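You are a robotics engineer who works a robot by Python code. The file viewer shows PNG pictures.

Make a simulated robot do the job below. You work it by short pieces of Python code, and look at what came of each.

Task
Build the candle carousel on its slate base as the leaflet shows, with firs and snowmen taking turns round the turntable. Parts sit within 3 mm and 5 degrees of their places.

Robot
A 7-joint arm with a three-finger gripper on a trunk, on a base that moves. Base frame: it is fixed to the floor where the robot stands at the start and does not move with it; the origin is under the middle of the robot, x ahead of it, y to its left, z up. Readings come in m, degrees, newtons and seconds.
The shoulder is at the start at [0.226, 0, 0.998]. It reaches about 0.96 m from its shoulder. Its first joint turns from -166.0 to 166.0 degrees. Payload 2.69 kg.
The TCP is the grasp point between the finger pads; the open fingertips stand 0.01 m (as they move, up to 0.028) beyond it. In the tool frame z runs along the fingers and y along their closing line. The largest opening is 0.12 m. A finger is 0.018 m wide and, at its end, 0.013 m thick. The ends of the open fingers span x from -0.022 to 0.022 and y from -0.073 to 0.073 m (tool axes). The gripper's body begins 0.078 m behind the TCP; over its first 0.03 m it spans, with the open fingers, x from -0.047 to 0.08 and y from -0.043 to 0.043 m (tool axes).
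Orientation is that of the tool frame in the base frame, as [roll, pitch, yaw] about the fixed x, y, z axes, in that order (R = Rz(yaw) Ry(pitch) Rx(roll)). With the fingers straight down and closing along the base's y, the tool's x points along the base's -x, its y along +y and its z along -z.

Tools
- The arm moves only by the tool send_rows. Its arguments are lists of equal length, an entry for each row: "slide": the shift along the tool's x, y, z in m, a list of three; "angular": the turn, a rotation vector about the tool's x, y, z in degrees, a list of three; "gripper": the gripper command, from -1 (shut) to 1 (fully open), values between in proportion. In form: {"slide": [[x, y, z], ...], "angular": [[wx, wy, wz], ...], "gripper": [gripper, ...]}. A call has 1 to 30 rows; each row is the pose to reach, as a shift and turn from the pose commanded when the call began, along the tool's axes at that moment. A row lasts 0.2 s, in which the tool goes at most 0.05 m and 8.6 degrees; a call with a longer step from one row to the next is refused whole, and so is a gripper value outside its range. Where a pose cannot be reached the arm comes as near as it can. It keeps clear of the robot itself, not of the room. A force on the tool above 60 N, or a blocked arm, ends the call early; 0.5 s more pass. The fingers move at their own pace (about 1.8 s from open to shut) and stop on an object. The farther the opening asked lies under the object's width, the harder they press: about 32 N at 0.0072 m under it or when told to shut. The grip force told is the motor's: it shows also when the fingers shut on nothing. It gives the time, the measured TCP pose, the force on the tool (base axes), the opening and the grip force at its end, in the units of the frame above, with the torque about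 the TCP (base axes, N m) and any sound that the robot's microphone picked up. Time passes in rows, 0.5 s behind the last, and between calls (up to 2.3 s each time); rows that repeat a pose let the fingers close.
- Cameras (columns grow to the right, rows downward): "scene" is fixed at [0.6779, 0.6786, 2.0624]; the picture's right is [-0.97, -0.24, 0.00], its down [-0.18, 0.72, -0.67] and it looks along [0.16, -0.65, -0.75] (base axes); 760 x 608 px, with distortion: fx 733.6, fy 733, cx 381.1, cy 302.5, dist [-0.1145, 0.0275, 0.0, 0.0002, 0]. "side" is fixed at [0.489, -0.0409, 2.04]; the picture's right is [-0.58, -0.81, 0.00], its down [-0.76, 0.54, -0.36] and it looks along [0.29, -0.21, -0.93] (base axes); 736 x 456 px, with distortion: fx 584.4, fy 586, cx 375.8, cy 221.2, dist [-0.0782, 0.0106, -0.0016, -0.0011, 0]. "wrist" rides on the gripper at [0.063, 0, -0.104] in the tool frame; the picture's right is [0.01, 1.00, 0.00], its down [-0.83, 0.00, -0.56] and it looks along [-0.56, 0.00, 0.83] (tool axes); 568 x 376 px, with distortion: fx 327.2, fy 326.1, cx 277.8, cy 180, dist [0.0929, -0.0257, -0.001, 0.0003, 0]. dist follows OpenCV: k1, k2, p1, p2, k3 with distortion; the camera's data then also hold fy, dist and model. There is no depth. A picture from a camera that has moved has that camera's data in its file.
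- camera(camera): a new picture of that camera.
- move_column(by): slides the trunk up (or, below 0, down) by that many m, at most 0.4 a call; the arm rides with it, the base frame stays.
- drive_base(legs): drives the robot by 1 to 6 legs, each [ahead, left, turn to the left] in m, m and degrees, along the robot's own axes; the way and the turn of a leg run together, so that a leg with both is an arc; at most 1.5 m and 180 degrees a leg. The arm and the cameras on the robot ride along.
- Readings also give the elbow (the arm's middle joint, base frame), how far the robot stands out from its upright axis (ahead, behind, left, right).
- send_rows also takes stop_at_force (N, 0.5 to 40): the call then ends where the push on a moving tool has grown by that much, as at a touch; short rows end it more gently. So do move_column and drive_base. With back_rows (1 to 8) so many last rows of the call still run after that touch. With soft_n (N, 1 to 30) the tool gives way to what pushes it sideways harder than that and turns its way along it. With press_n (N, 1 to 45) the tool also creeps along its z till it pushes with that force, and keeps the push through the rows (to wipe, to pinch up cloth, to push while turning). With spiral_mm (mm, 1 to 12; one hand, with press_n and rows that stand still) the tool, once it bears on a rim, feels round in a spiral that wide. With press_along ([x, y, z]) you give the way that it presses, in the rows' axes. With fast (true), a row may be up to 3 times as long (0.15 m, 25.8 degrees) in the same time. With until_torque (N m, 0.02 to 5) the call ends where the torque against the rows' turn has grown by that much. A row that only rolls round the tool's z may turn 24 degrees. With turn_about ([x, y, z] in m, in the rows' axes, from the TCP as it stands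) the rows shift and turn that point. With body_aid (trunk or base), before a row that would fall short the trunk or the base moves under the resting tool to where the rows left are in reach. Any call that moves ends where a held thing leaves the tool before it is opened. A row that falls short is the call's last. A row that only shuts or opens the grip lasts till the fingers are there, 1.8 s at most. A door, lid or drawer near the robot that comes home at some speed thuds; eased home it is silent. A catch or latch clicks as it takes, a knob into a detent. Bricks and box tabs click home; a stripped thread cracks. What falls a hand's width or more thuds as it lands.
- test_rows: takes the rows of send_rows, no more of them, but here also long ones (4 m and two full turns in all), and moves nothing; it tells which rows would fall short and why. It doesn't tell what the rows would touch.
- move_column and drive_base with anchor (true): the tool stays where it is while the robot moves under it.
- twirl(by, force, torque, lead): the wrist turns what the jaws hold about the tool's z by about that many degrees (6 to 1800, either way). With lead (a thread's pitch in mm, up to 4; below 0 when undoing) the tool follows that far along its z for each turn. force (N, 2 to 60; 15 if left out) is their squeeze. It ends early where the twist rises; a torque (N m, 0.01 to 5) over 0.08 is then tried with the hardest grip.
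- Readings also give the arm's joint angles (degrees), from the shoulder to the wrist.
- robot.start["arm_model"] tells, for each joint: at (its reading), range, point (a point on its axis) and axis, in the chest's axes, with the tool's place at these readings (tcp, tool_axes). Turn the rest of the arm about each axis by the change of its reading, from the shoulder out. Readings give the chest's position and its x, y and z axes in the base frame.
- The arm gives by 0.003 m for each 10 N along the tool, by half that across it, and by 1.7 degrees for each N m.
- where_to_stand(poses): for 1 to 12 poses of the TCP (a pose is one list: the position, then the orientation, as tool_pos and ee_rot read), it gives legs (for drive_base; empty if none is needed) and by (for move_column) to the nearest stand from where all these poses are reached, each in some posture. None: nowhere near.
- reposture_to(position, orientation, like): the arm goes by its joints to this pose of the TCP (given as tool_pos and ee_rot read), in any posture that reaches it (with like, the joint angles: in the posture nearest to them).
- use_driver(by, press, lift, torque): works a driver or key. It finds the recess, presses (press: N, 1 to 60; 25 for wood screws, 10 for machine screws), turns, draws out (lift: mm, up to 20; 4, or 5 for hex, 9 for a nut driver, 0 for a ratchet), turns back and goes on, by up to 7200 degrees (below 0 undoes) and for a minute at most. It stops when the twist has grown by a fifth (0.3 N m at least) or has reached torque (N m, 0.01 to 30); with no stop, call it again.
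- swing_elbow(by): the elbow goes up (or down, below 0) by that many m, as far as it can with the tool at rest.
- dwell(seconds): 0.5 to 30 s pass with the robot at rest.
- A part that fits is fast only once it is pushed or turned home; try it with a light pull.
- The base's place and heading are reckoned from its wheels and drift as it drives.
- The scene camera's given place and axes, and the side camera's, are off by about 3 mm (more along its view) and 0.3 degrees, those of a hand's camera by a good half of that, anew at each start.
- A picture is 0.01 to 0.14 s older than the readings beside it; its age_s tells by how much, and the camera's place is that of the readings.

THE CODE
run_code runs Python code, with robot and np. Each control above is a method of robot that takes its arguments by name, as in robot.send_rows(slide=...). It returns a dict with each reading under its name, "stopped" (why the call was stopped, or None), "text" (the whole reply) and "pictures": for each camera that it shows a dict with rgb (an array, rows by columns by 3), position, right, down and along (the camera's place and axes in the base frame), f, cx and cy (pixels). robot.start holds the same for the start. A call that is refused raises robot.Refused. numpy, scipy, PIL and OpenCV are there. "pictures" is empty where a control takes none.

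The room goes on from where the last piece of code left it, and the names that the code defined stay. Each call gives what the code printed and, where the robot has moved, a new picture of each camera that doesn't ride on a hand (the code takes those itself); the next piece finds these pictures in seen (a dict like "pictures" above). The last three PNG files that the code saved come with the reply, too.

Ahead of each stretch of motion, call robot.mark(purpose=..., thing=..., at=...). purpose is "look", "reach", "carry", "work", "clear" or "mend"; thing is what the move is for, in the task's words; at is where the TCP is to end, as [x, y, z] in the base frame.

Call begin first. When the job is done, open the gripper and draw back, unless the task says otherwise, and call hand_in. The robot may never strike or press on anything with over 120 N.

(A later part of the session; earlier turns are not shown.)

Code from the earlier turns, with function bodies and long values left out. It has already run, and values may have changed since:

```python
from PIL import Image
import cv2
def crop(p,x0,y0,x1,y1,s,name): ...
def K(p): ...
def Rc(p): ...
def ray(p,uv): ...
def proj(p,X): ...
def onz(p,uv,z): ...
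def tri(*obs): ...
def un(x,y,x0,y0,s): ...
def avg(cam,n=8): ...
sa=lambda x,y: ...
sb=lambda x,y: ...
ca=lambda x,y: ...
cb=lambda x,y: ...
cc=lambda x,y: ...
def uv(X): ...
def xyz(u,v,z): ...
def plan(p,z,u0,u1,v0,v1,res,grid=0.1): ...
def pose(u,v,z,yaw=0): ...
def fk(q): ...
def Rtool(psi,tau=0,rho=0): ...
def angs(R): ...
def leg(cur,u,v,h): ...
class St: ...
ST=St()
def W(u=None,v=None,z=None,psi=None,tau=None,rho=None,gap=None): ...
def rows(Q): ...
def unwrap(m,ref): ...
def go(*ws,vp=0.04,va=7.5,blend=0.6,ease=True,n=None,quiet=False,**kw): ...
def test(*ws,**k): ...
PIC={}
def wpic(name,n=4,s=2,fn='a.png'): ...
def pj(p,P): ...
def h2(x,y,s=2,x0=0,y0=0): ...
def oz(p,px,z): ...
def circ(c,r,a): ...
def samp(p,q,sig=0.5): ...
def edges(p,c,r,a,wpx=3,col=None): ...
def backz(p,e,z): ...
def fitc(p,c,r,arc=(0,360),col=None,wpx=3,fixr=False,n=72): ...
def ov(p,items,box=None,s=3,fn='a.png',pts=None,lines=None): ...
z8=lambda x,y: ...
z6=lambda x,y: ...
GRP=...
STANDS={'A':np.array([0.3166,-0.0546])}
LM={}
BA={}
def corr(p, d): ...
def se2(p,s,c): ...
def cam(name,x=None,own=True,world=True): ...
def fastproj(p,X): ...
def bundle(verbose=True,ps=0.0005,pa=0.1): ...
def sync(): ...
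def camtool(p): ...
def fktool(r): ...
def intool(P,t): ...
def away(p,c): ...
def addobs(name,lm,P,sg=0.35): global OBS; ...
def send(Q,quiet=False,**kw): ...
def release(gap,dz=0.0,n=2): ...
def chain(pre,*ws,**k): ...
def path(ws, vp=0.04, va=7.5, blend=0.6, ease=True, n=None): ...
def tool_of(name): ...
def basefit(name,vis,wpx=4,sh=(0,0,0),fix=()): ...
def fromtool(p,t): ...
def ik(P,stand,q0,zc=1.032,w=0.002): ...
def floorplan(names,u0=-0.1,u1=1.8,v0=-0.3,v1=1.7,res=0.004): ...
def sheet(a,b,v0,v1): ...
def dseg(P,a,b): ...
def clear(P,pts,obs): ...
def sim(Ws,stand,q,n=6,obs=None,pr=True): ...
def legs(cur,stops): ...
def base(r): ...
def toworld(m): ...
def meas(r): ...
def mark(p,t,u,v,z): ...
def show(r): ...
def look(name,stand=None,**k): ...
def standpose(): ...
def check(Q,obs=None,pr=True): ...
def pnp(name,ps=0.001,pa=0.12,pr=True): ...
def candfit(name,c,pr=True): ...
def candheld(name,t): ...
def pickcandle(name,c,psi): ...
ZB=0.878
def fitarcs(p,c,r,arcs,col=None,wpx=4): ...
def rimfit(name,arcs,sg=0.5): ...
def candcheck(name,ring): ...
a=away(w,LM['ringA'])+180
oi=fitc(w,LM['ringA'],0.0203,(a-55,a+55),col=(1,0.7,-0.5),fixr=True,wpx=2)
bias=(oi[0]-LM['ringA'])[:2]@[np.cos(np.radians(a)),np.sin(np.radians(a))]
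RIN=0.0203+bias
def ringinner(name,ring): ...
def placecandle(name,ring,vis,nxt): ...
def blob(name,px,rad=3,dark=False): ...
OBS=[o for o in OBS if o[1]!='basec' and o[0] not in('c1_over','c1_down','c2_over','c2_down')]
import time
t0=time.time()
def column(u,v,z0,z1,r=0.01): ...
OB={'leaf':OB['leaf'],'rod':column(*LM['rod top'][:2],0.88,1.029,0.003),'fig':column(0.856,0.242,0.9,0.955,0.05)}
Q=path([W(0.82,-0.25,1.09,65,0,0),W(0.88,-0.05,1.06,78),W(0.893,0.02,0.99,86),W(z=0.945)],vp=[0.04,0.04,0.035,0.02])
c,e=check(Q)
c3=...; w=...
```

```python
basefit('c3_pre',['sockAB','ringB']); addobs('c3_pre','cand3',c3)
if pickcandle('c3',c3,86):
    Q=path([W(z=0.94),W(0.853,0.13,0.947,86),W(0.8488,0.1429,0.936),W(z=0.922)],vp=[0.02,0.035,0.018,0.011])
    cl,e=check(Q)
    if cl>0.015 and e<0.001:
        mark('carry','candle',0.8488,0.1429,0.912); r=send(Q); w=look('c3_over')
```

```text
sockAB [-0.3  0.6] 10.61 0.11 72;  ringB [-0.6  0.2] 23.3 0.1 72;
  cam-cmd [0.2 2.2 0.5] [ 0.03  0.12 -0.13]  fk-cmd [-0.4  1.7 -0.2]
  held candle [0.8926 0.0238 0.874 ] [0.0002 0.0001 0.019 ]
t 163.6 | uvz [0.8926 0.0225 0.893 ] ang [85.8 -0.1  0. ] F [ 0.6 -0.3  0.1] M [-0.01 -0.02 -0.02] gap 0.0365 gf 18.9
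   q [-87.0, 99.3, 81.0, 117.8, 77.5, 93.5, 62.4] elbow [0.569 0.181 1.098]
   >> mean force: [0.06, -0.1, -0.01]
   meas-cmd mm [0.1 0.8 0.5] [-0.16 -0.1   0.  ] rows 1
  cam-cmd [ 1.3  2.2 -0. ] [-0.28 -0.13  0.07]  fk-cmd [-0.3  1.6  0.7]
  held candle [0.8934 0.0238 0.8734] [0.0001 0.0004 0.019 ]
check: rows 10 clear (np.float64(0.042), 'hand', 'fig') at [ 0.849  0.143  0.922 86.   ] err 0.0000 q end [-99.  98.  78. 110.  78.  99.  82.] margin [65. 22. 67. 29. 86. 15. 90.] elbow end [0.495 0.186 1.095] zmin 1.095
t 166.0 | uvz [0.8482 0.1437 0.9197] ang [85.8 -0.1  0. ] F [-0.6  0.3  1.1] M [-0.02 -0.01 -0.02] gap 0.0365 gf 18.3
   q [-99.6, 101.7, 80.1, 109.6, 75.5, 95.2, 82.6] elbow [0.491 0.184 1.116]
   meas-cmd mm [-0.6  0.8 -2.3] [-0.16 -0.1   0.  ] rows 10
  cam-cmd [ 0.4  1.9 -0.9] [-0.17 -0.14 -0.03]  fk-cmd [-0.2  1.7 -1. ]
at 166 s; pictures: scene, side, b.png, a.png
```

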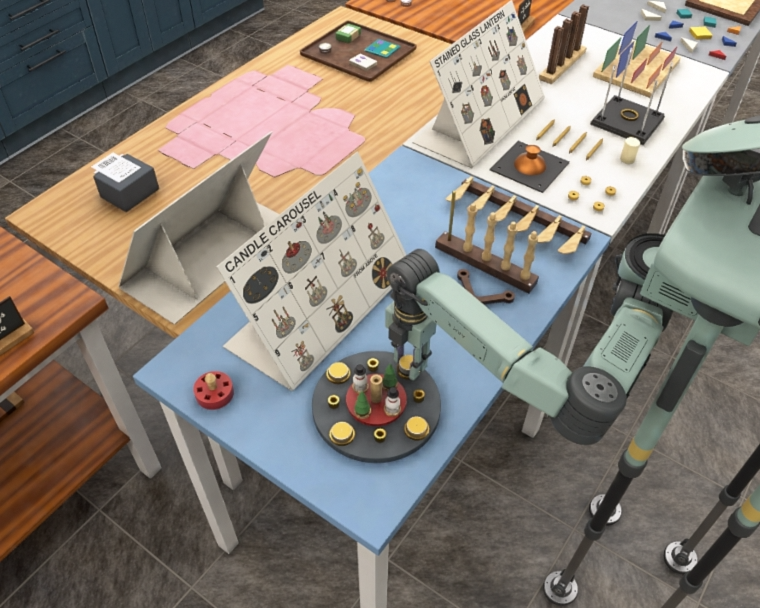

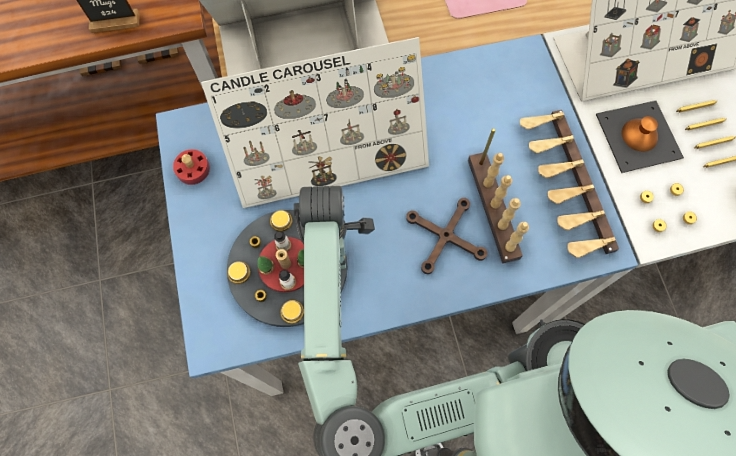

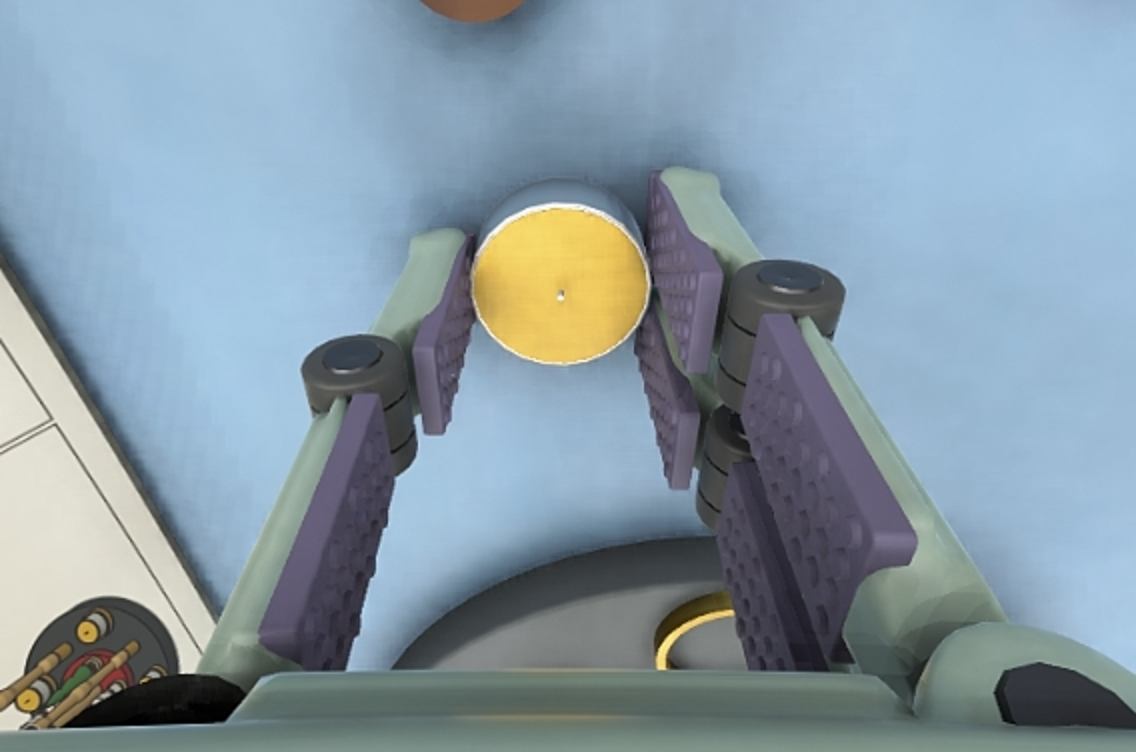

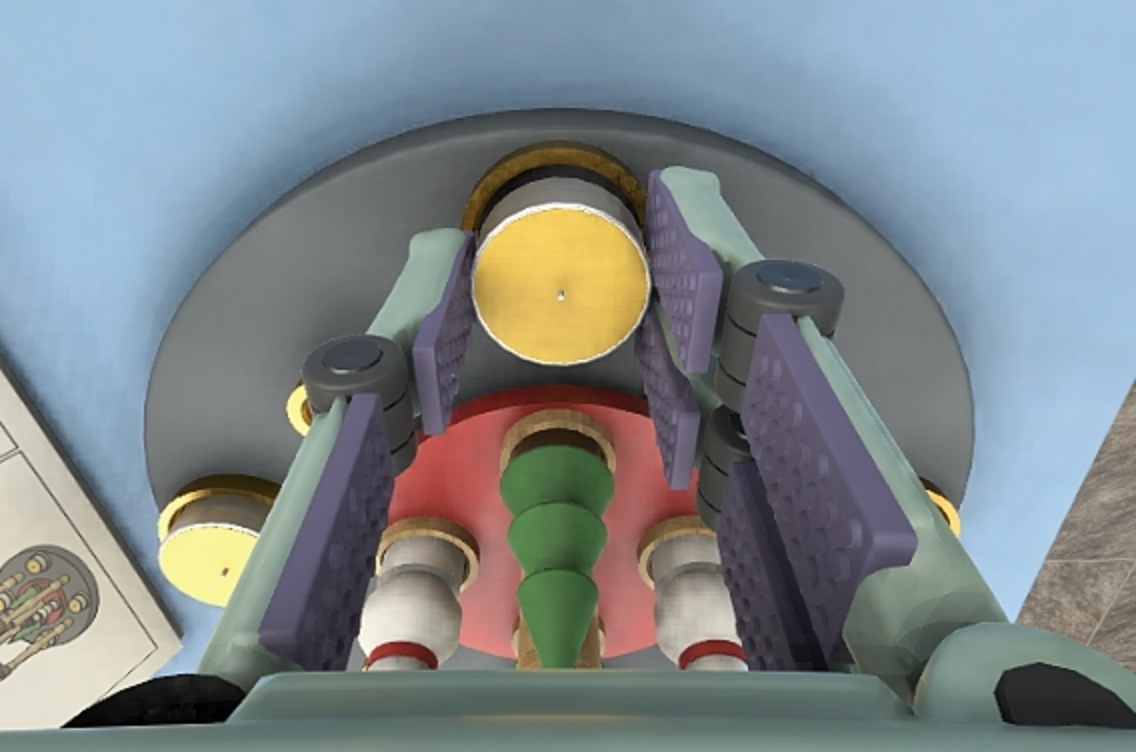

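```python
placecandle('c3_over','ringB',[('sockAB',(-40,70))],'c3_down')
```

```text
sockAB [0.5 1.6] 10.5 0.06 53;
  inner [0.  1.1 0. ] 0.05
  pnp [-0.  -1.   0.3] [-0.04 -0.   -0.01] rms 0.12 tool [ 0.8492  0.1441  0.9202 85.8201 -0.1789 -0.0238]
  held candle [0.8487 0.144  0.9013] [0.     0.0004 0.0189]
d [ 0.0001 -0.001 ]
expected z 0.9131482844509554
t 167.4 | uvz [0.8482 0.1424 0.9143] ang [85.8 -0.1  0. ] F [ 0.1 -0.5 -0.1] M [ 0.04 -0.   -0.01] gap 0.0365 gf 18.3
   q [-99.6, 101.3, 80.6, 110.1, 76.1, 94.8, 82.2] elbow [0.492 0.185 1.107]
   >> stopped in row 5: the force on the tool changed by as much a
   meas-cmd mm [-1.  -0.6 -0. ] [ 0.02 -0.1   0.  ] rows 5
  cam-cmd [-0.6  0.7 -0. ] [ 0.08 -0.08  0.01]  fk-cmd [-0.7  0.5  0.9]
  sockAB [-0.5  1.2] 10.5 0.06 51;
  pnp [-0.6 -0.7 -0.1] [-0.03  0.02 -0.01] rms 0.11 tool [ 0.8493  0.1429  0.9139 85.8777 -0.1104 -0.0036]
  held candle [0.8488 0.1429 0.8952] [0.0001 0.0005 0.0188]
off ring mm [ 0.  -0.1 12.9]
at 167 s; pictures: scene, side, a.png
```

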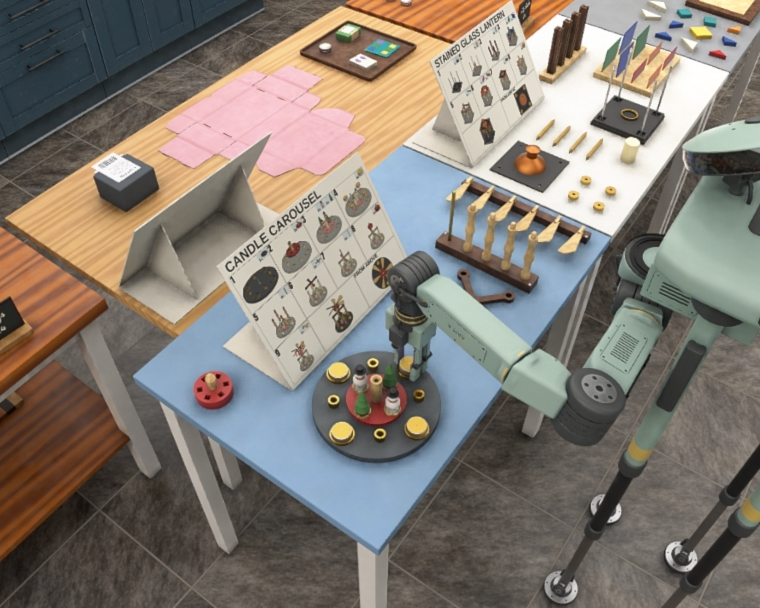

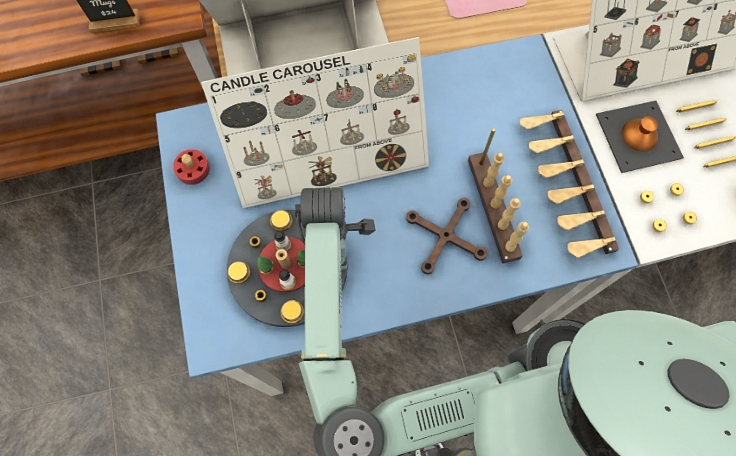

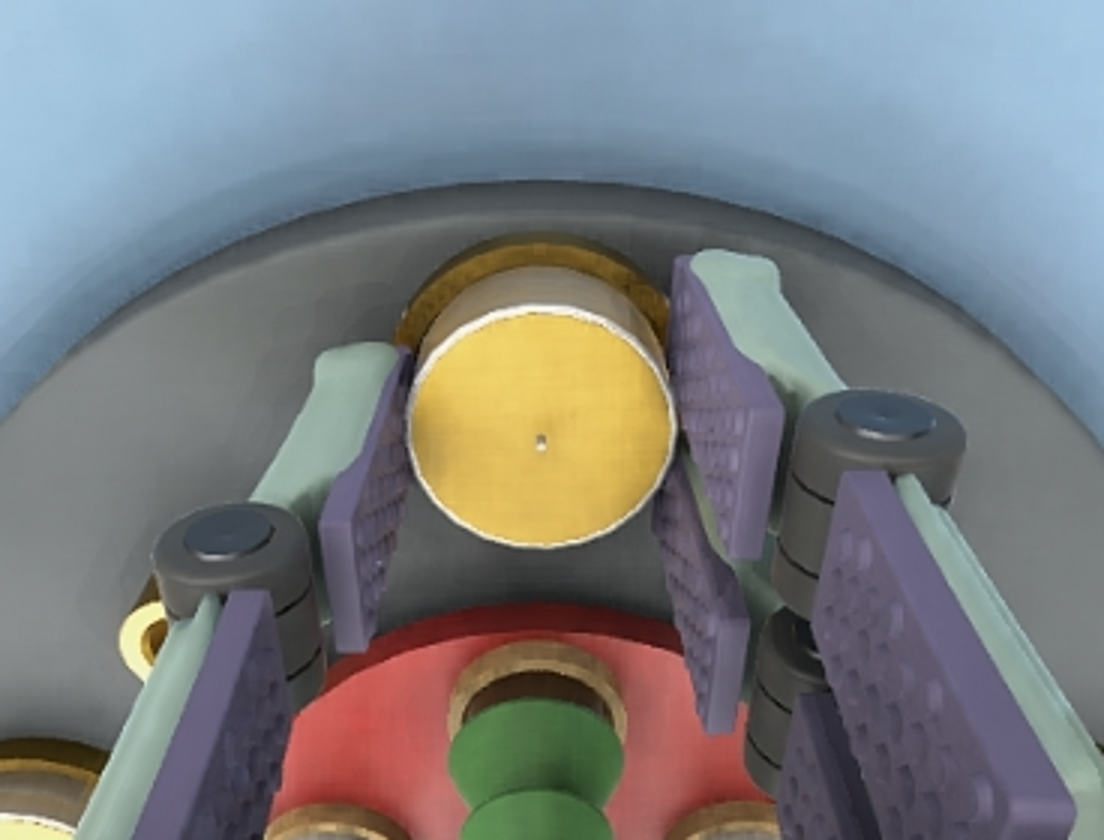

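```python
def rectify(name,c,z0,z1,half=0.025,res=0.00015):
    p=cam(name); o=uv(p['position']); d=np.array([c[0]-o[0],c[1]-o[1]]); d/=np.linalg.norm(d); n=np.array([d[1],-d[0]])
    s=np.arange(-half,half,res); z=np.arange(z1,z0,-res); ss,zz=np.meshgrid(s,z)
    X=np.stack([c[0]+ss*n[0],c[1]+ss*n[1],zz],-1); q=pj(p,X.reshape(-1,3)).reshape(*ss.shape,2).astype(np.float32)
    im=cv2.remap(p['rgb'],q[...,0],q[...,1],cv2.INTER_CUBIC)
    for t_ in np.arange(np.ceil(z0*100)/100,z1,0.01):
        r_=int((z1-t_)/res); cv2.line(im,(0,r_),(10,r_),(255,0,0),1); cv2.putText(im,'%.2f'%t_,(12,r_+4),0,0.4,(255,0,0),1)
    for t_ in(-0.01,0,0.01): cv2.line(im,(int((t_+half)/res),0),(int((t_+half)/res),im.shape[0]),(255,0,255),1)
    return im
Image.fromarray(np.hstack([rectify('w0',LM['p4'],0.86,1.03),rectify('w0',LM['p3'],0.86,1.03),rectify('S',LM['p4'],0.86,1.03),rectify('f2_pre',LM['p1'],0.86,1.03)])).save('a.png')
crop(PIC['c3_pre'],0,220,115,360,8,'b.png'); crop(PIC['c4_over'],25,215,160,345,8,'c.png')
```

```text
at 167 s; pictures: a.png, b.png, c.png
```

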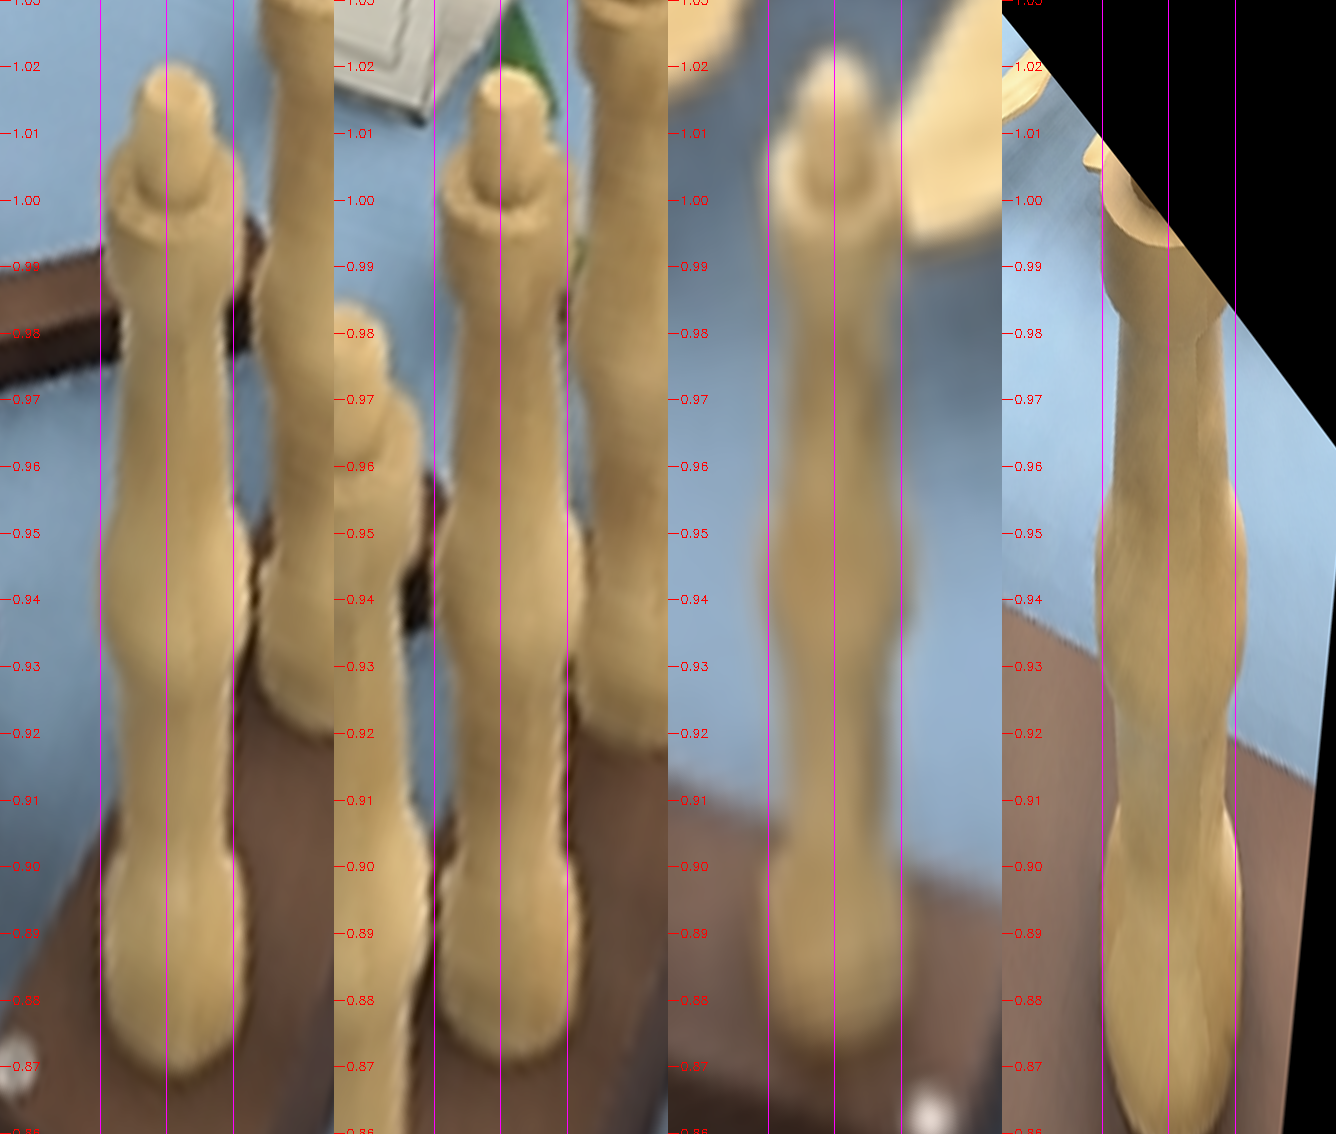

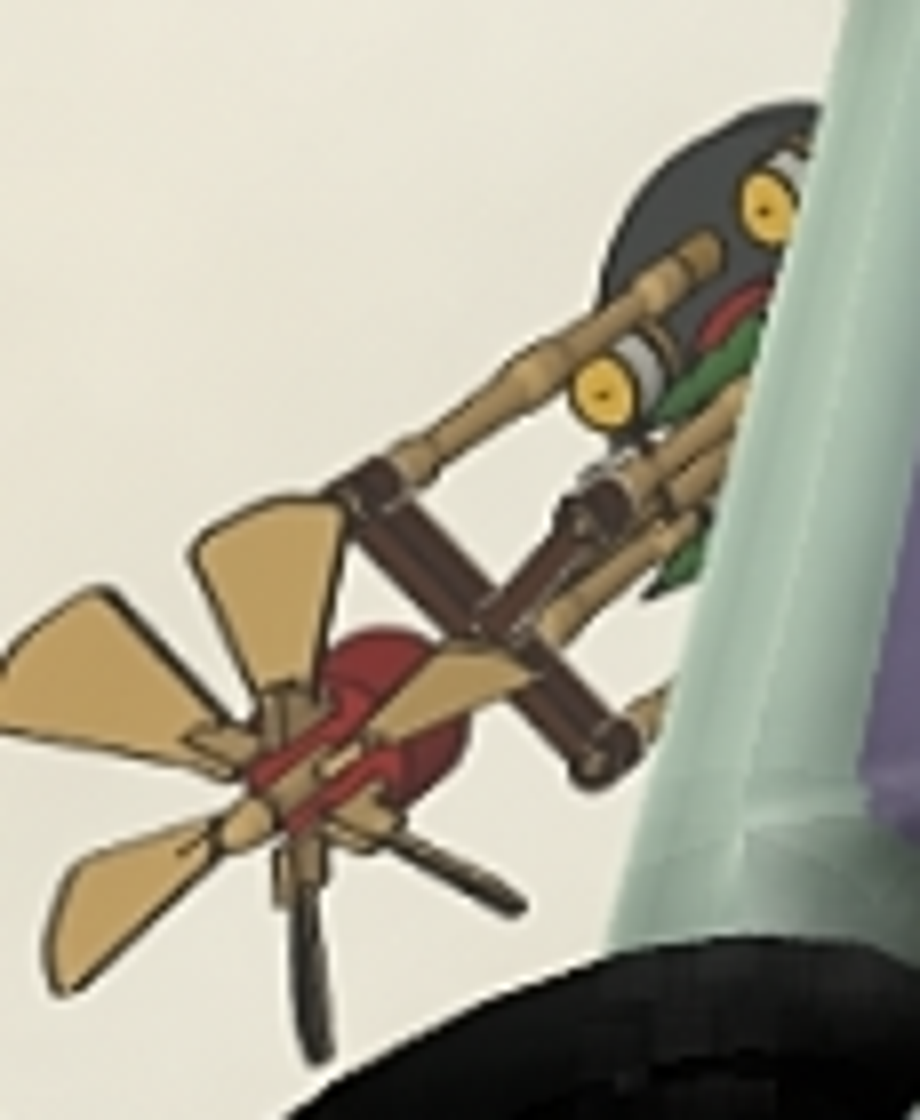

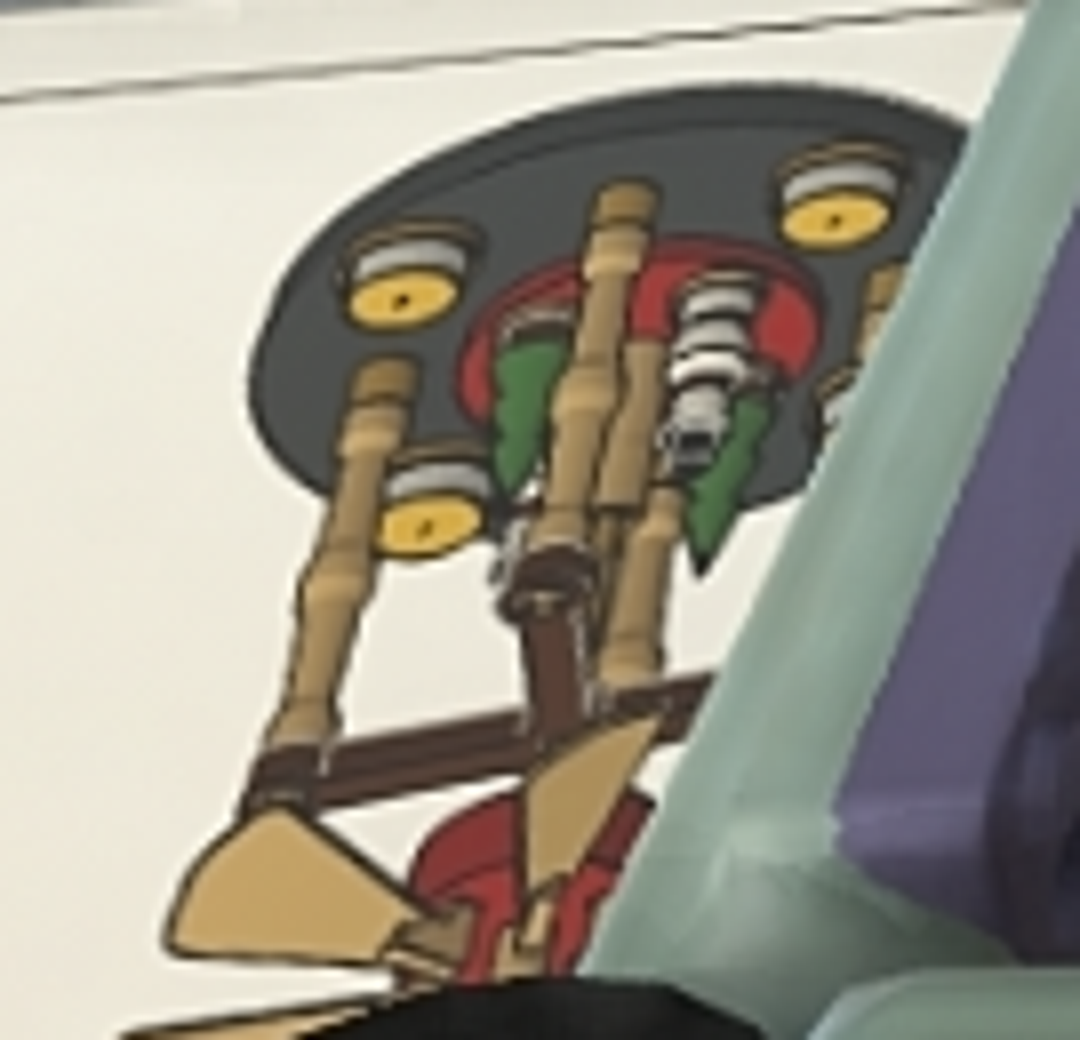

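```python
mark('clear','candle',0.849,0.138,0.97)
send(chain(release(0.056,0,2),W(v=0.139,z=0.97),vp=0.022),quiet=True)
w=look('c3_after',fn='b.png'); candcheck('c3_after','ringB')
Q=path([W(0.87,0.03,1.06,55,0,0,0.05),W(0.93,-0.2,1.085,8),W(0.933,-0.2165,1.06,5)],vp=[0.04,0.04,0.02]); c,e=check(Q)
if c>0.015 and e<0.001:
    mark('reach','pillar',0.933,-0.2165,1.003); r=send(Q); w=look('p1_pre')
```

```text
cam-cmd [ 1.7 -0.1  0.1] [ 0.03 -0.13  0.09]  fk-cmd [ 0.6 -0.3 -0.1]
  candle [0.8494 0.1429 0.893 ] off mm [ 0.6 -0.1 10.8] ring seen off [0.6 0.7 0. ]
check: rows 14 clear (np.float64(0.099), 'hand', 'rod') at [ 0.933 -0.216  1.06   5.   ] err 0.0000 q end [-53. 114.  67. 106.  60. 103. 114.] margin [66.  9. 73. 38. 94.  9. 58.] elbow end [0.736 0.07  1.195] zmin 1.143
t 172.8 | uvz [ 0.9325 -0.217   1.0578] ang [ 5.  -0.  -0.1] F [ 0.1 -0.2  0.7] M [-0.01 -0.    0.  ] gap 0.0503 gf 0.1
   q [-52.9, 114.0, 67.5, 105.1, 60.1, 103.3, 114.4] elbow [0.739 0.071 1.192]
   meas-cmd mm [-0.5 -0.5 -2.2] [ 0.04 -0.   -0.1 ] rows 14
  cam-cmd [ 1.9 -1.  -3.1] [-0.06 -0.19 -0.09]  fk-cmd [ 1.3 -0.  -1. ]
at 173 s; pictures: scene, side, b.png, a.png
```

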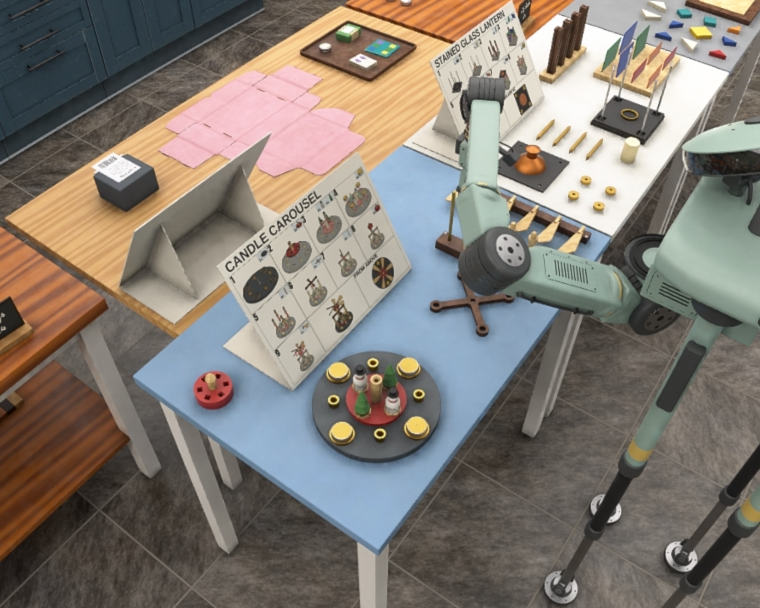

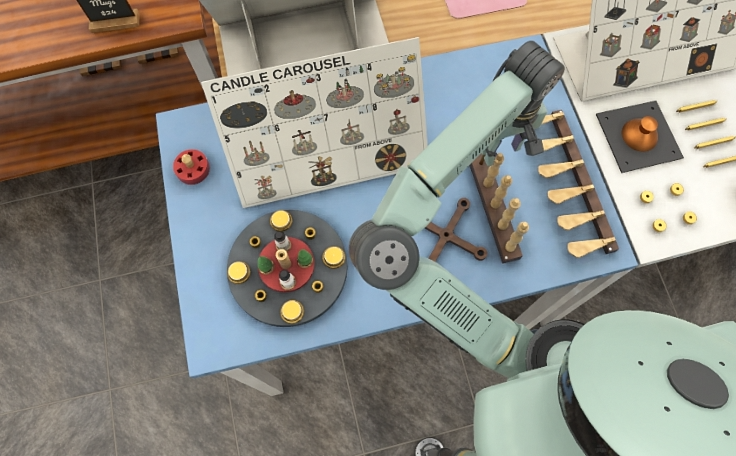

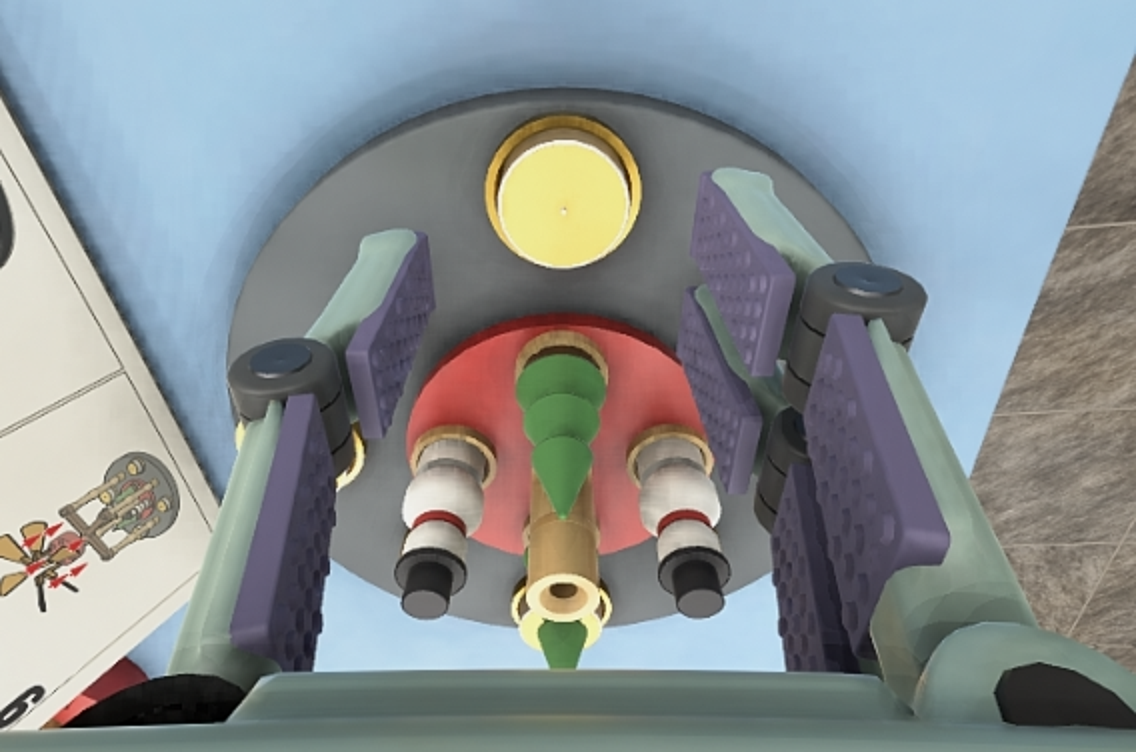

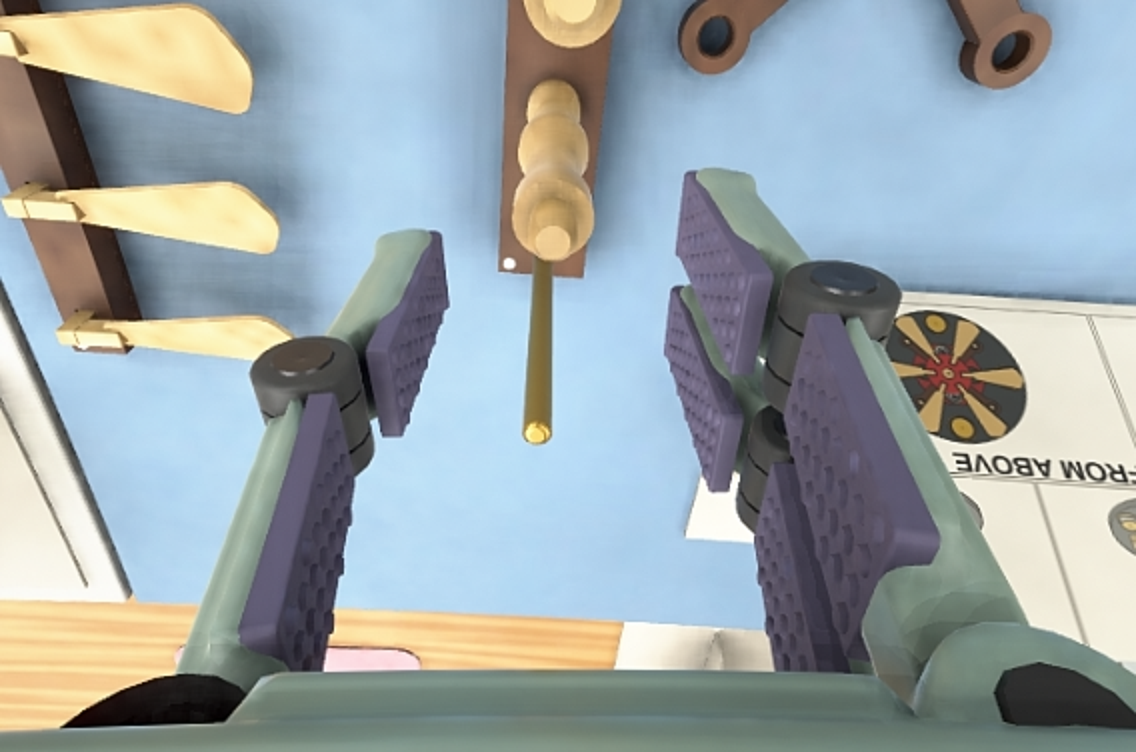

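```python
w=cam('p1_pre')
OBS+=[('p1_pre','rackdot2',blob('p1_pre',h2(510,263),3),.3),('p1_pre','plate',h2(685,538),.7),('p1_pre','rod top',h2(537,433),.7),('p1_pre','p1',h2(553,240),.6)]
for lm in('cr1','cr4'):
    o=fitc(w,LM[lm],0.0074,col=(1,.5,.3),wpx=3); print(lm,o[:3],(o[0]-LM[lm])*1000); addobs('p1_pre',lm,o[0],.5)
t=pnp('p1_pre'); w=cam('p1_pre')
ZS=1.002
col=fitc(w,[0.933,-0.217,ZS],0.0103,(-120,120),col=(-1,-1,0),wpx=3); print('collar',col[:3])
ft=fitc(w,[0.933,-0.217,0.8825],0.0103,(100,260),col=(-1,-1,0),wpx=3); print('foot',ft[:3])
print('top',oz(w,h2(553,240),1.0164),'rod',oz(w,h2(537,433),1.0286))
ov(w,[col[:2],ft[:2],([*col[0][:2],1.0164],0.0042),([*col[0][:2],0.942],0.0113)],box=(235,25,320,140),s=9)
```

```text
cr1 (array([ 0.9051, -0.1577,  0.8699]), np.float64(0.007053805404918388), 0.16007307797648523) [-0.6908 -0.6529  0.    ]
cr4 (array([ 0.9029, -0.0424,  0.8698]), np.float64(0.0067509129185498356), 0.1070502624835757) [ 0.1444 -2.0461  0.    ]
  pnp [ 0.9  0.2 -0.8] [ 0.04 -0.01 -0.04] rms 1.11 tool [ 0.9346 -0.2166  1.0576  4.9167 -0.1501 -0.0612]
collar (array([ 0.9337, -0.2179,  1.002 ]), np.float64(0.010503851978179215), 0.1226509898337412)
foot (array([ 0.9338, -0.218 ,  0.8825]), np.float64(0.010478436474801785), 0.08432173024961342)
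top [ 0.9329 -0.2178  1.0164] rod [ 0.9823 -0.2177  1.0286]
at 173 s; pictures: a.png
```

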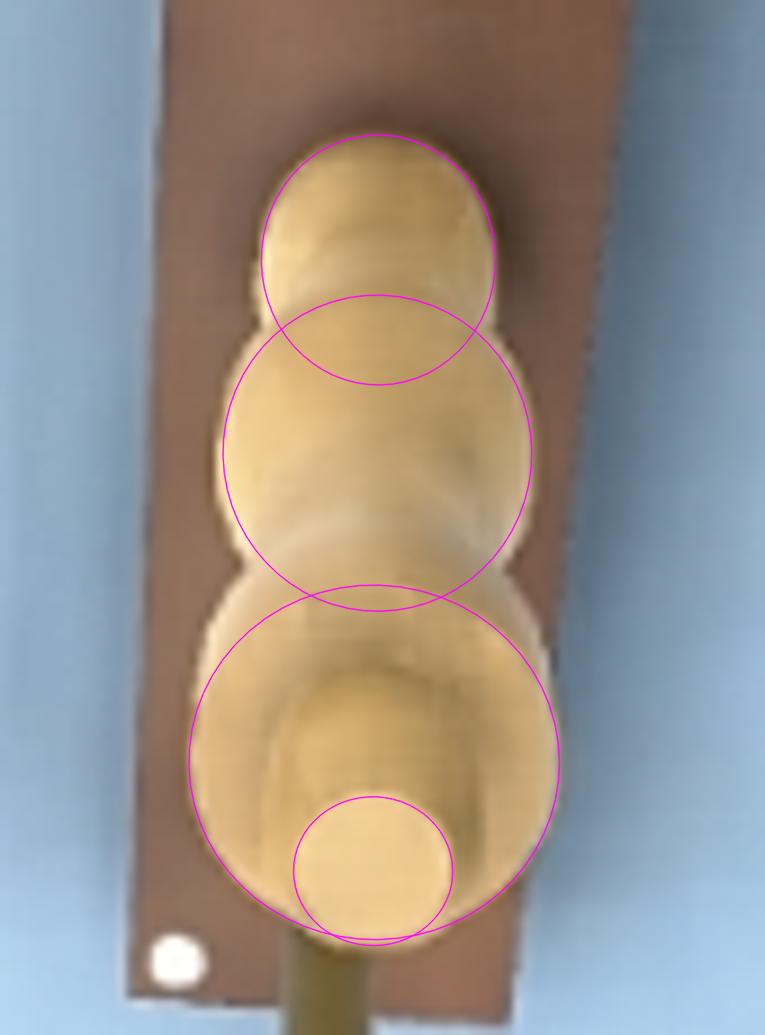

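```python
OBS=[o for o in OBS if not(o[0]=='p1_pre' and o[1] in('p1','cr1','cr4'))]
def pillarfit(name,t,zs,pr=True):
    # zs: tool z of the top shoulder
    w=cam(name); a=t[3]
    col=fitc(w,fromtool(np.array([0,0.0008,zs]),t),0.0105,(a-60,a+60),wpx=4,fixr=True,col=(-1,-1,0))
    ft=fitc(w,fromtool(np.array([0,0.0008,zs+0.1198]),t),0.0105,(a+100,a+260),wpx=4,fixr=True)
    if pr: print('  collar',col[0],round(col[2],2),intool(col[0],t),'foot',ft[0],round(ft[2],2),intool(ft[0],t))
    return col[0],ft[0]
ST.cmd=t.copy()
r=go(W(0.9337,-0.2182,1.04,5,0,0,0.042),W(z=1.003),vp=0.012)
w=look('p1_at',fn='b.png'); t=tool_of('p1_at'); c,f=pillarfit('p1_at',t,t[2]-ZS)
if abs(intool(f,t)[0])<0.003 and abs(intool(f,t)[1])<0.003:
    r=go(W(gap=0.0),n=1); w=look('p1_grip'); t=tool_of('p1_grip'); c,f=pillarfit('p1_grip',t,t[2]-ZS)
```

```text
t 174.6 | uvz [ 0.9315 -0.2192  1.003 ] ang [ 5.  -0.  -0.1] F [ 0.2  0.3 -0.7] M [ 0.   -0.01 -0.02] gap 0.0422 gf 0.1
   q [-53.6, 110.1, 71.5, 111.0, 64.2, 98.9, 112.3] elbow [0.74  0.081 1.169]
   meas-cmd mm [-2.2 -1.   0. ] [ 0.04 -0.   -0.1 ] rows 7
  cam-cmd [-0.8  0.3  1.9] [ 0.12 -0.14 -0.07]  fk-cmd [-2.  -0.3  1.9]
  collar [ 0.9334 -0.217   1.002 ] 0.17 [-0.0006  0.0008  0.0029] foot [ 0.9344 -0.217   0.8822] 0.08 [-0.0019  0.0009  0.1227]
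t 175.8 | uvz [ 0.9313 -0.2195  1.0029] ang [5.  0.2 0.1] F [0.5 0.1 1. ] M [-0.02 -0.02 -0.01] gap 0.0198 gf 31.7
   q [-53.6, 110.2, 71.5, 111.3, 64.5, 98.8, 112.2] elbow [0.74  0.081 1.169]
   >> mean force: [-0.07, 0.12, 0.01]
   meas-cmd mm [-2.4 -1.3 -0.1] [0.04 0.2  0.1 ] rows 1
  cam-cmd [-1.3 -0.1  1.4] [-0.04  0.29  0.13]  fk-cmd [-2.2 -0.7  1.5]
  collar [ 0.9311 -0.2161  1.002 ] 0.19 [0.0011 0.0023 0.0024] foot [ 0.9342 -0.2169  0.8822] 0.1 [-0.0013  0.0009  0.1222]
at 176 s; pictures: scene, side, b.png, a.png
```

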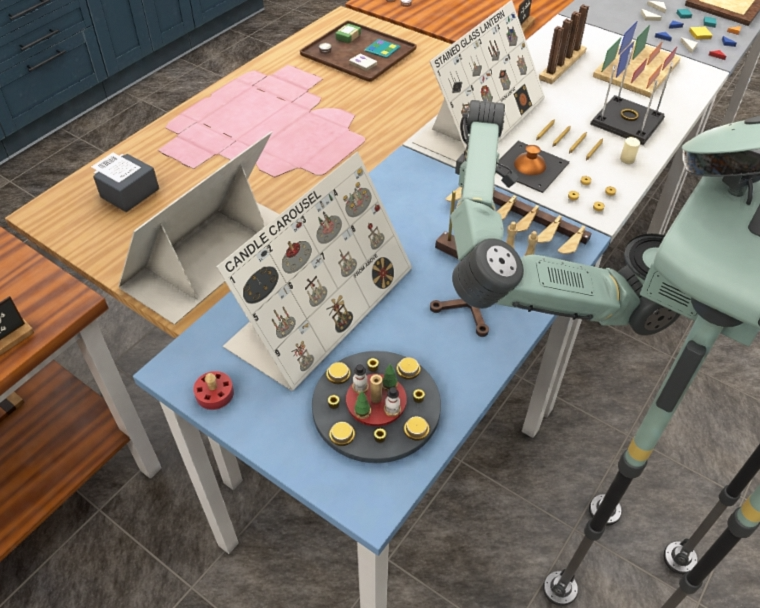

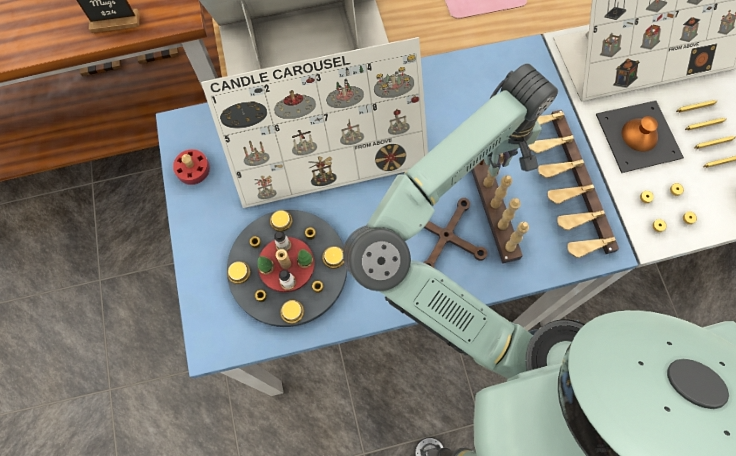

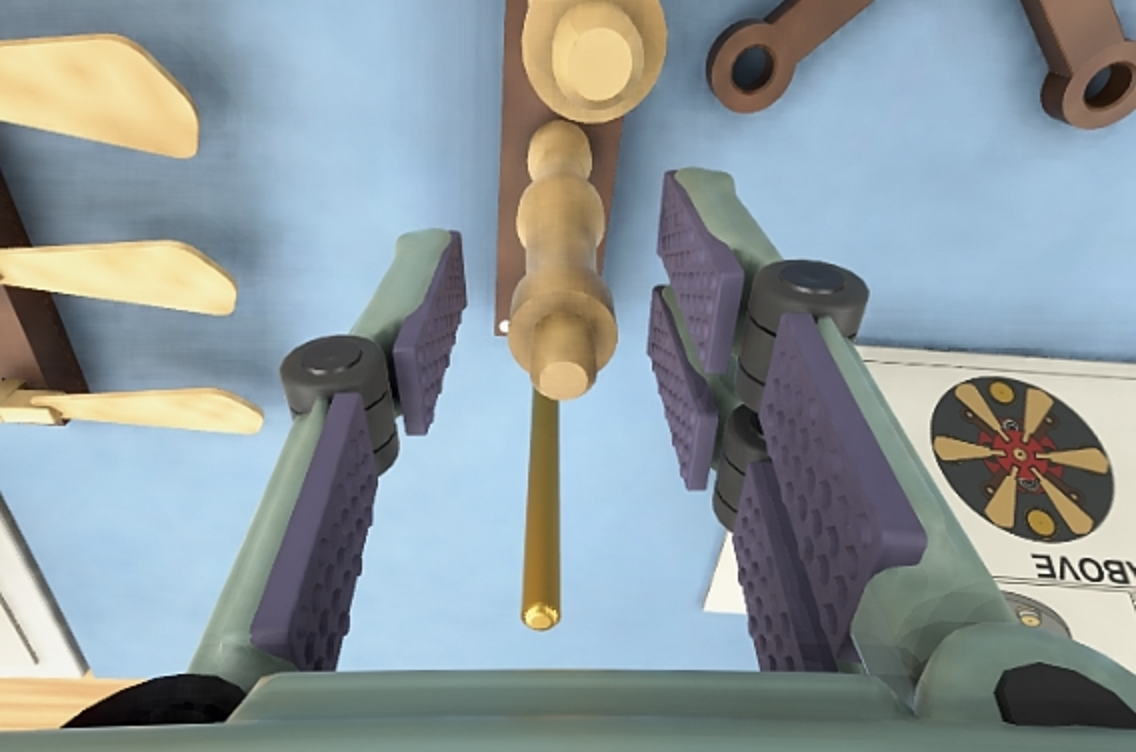

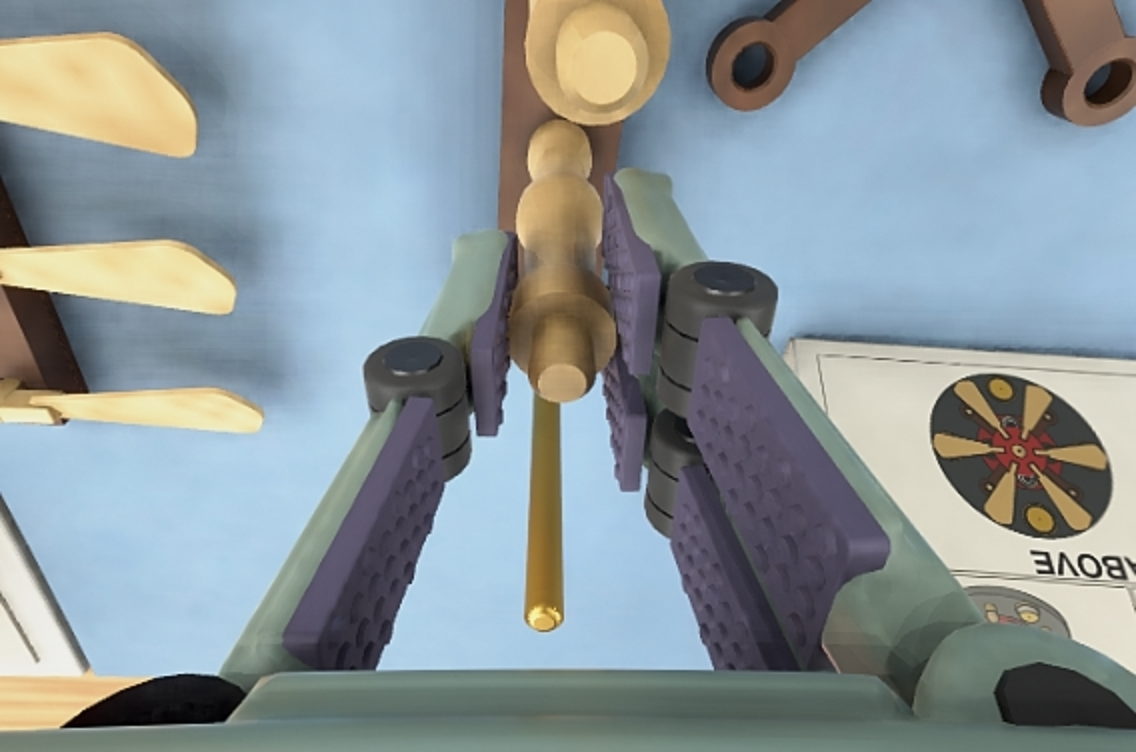

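```python
del OB['p1']
ST.cmd=t.copy(); s=LM['sockDA']
Q=path([W(z=1.028),W(v=t[1]+0.004,z=1.055),W(0.945,-0.1,1.065,15,0,0),W(0.945,0.24,1.065,52),W(s[0]+0.003,s[1]-0.002,1.06,60),W(s[0],s[1],1.038)],vp=[0.011,0.022,0.035,0.04,0.025,0.011]); c,e=check(Q)
if c>0.015 and e<0.001:
    mark('carry','pillar',s[0],s[1],1.0143); r=send(Q); w=look('p1_over')
```

```text
check: rows 22 clear (np.float64(0.053), 'hand', 'rod') at [ 0.932 -0.218  1.01   4.964] err 0.0000 q end [-81. 107.  77.  60.  81. 109. 137.] margin [83. 11. 70. 36. 83.  4. 34.] elbow end [0.606 0.162 1.149] zmin 1.149
t 180.6 | uvz [0.9168 0.2958 1.0386] ang [60.3 -0.2  0.4] F [-0.1 -0.   0. ] M [-0.01 -0.    0.01] gap 0.0198 gf 32.0
   q [-80.9, 109.2, 80.5, 59.8, 77.7, 107.8, 137.5] elbow [0.601 0.159 1.159]
   meas-cmd mm [-0.7 -0.1  0.6] [ 0.34 -0.2   0.4 ] rows 22
  cam-cmd [-1.5 -0.2  0.4] [ 0.19 -0.21  0.39]  fk-cmd [-0.9  0.4  1.8]
at 181 s; pictures: scene, side, a.png
```

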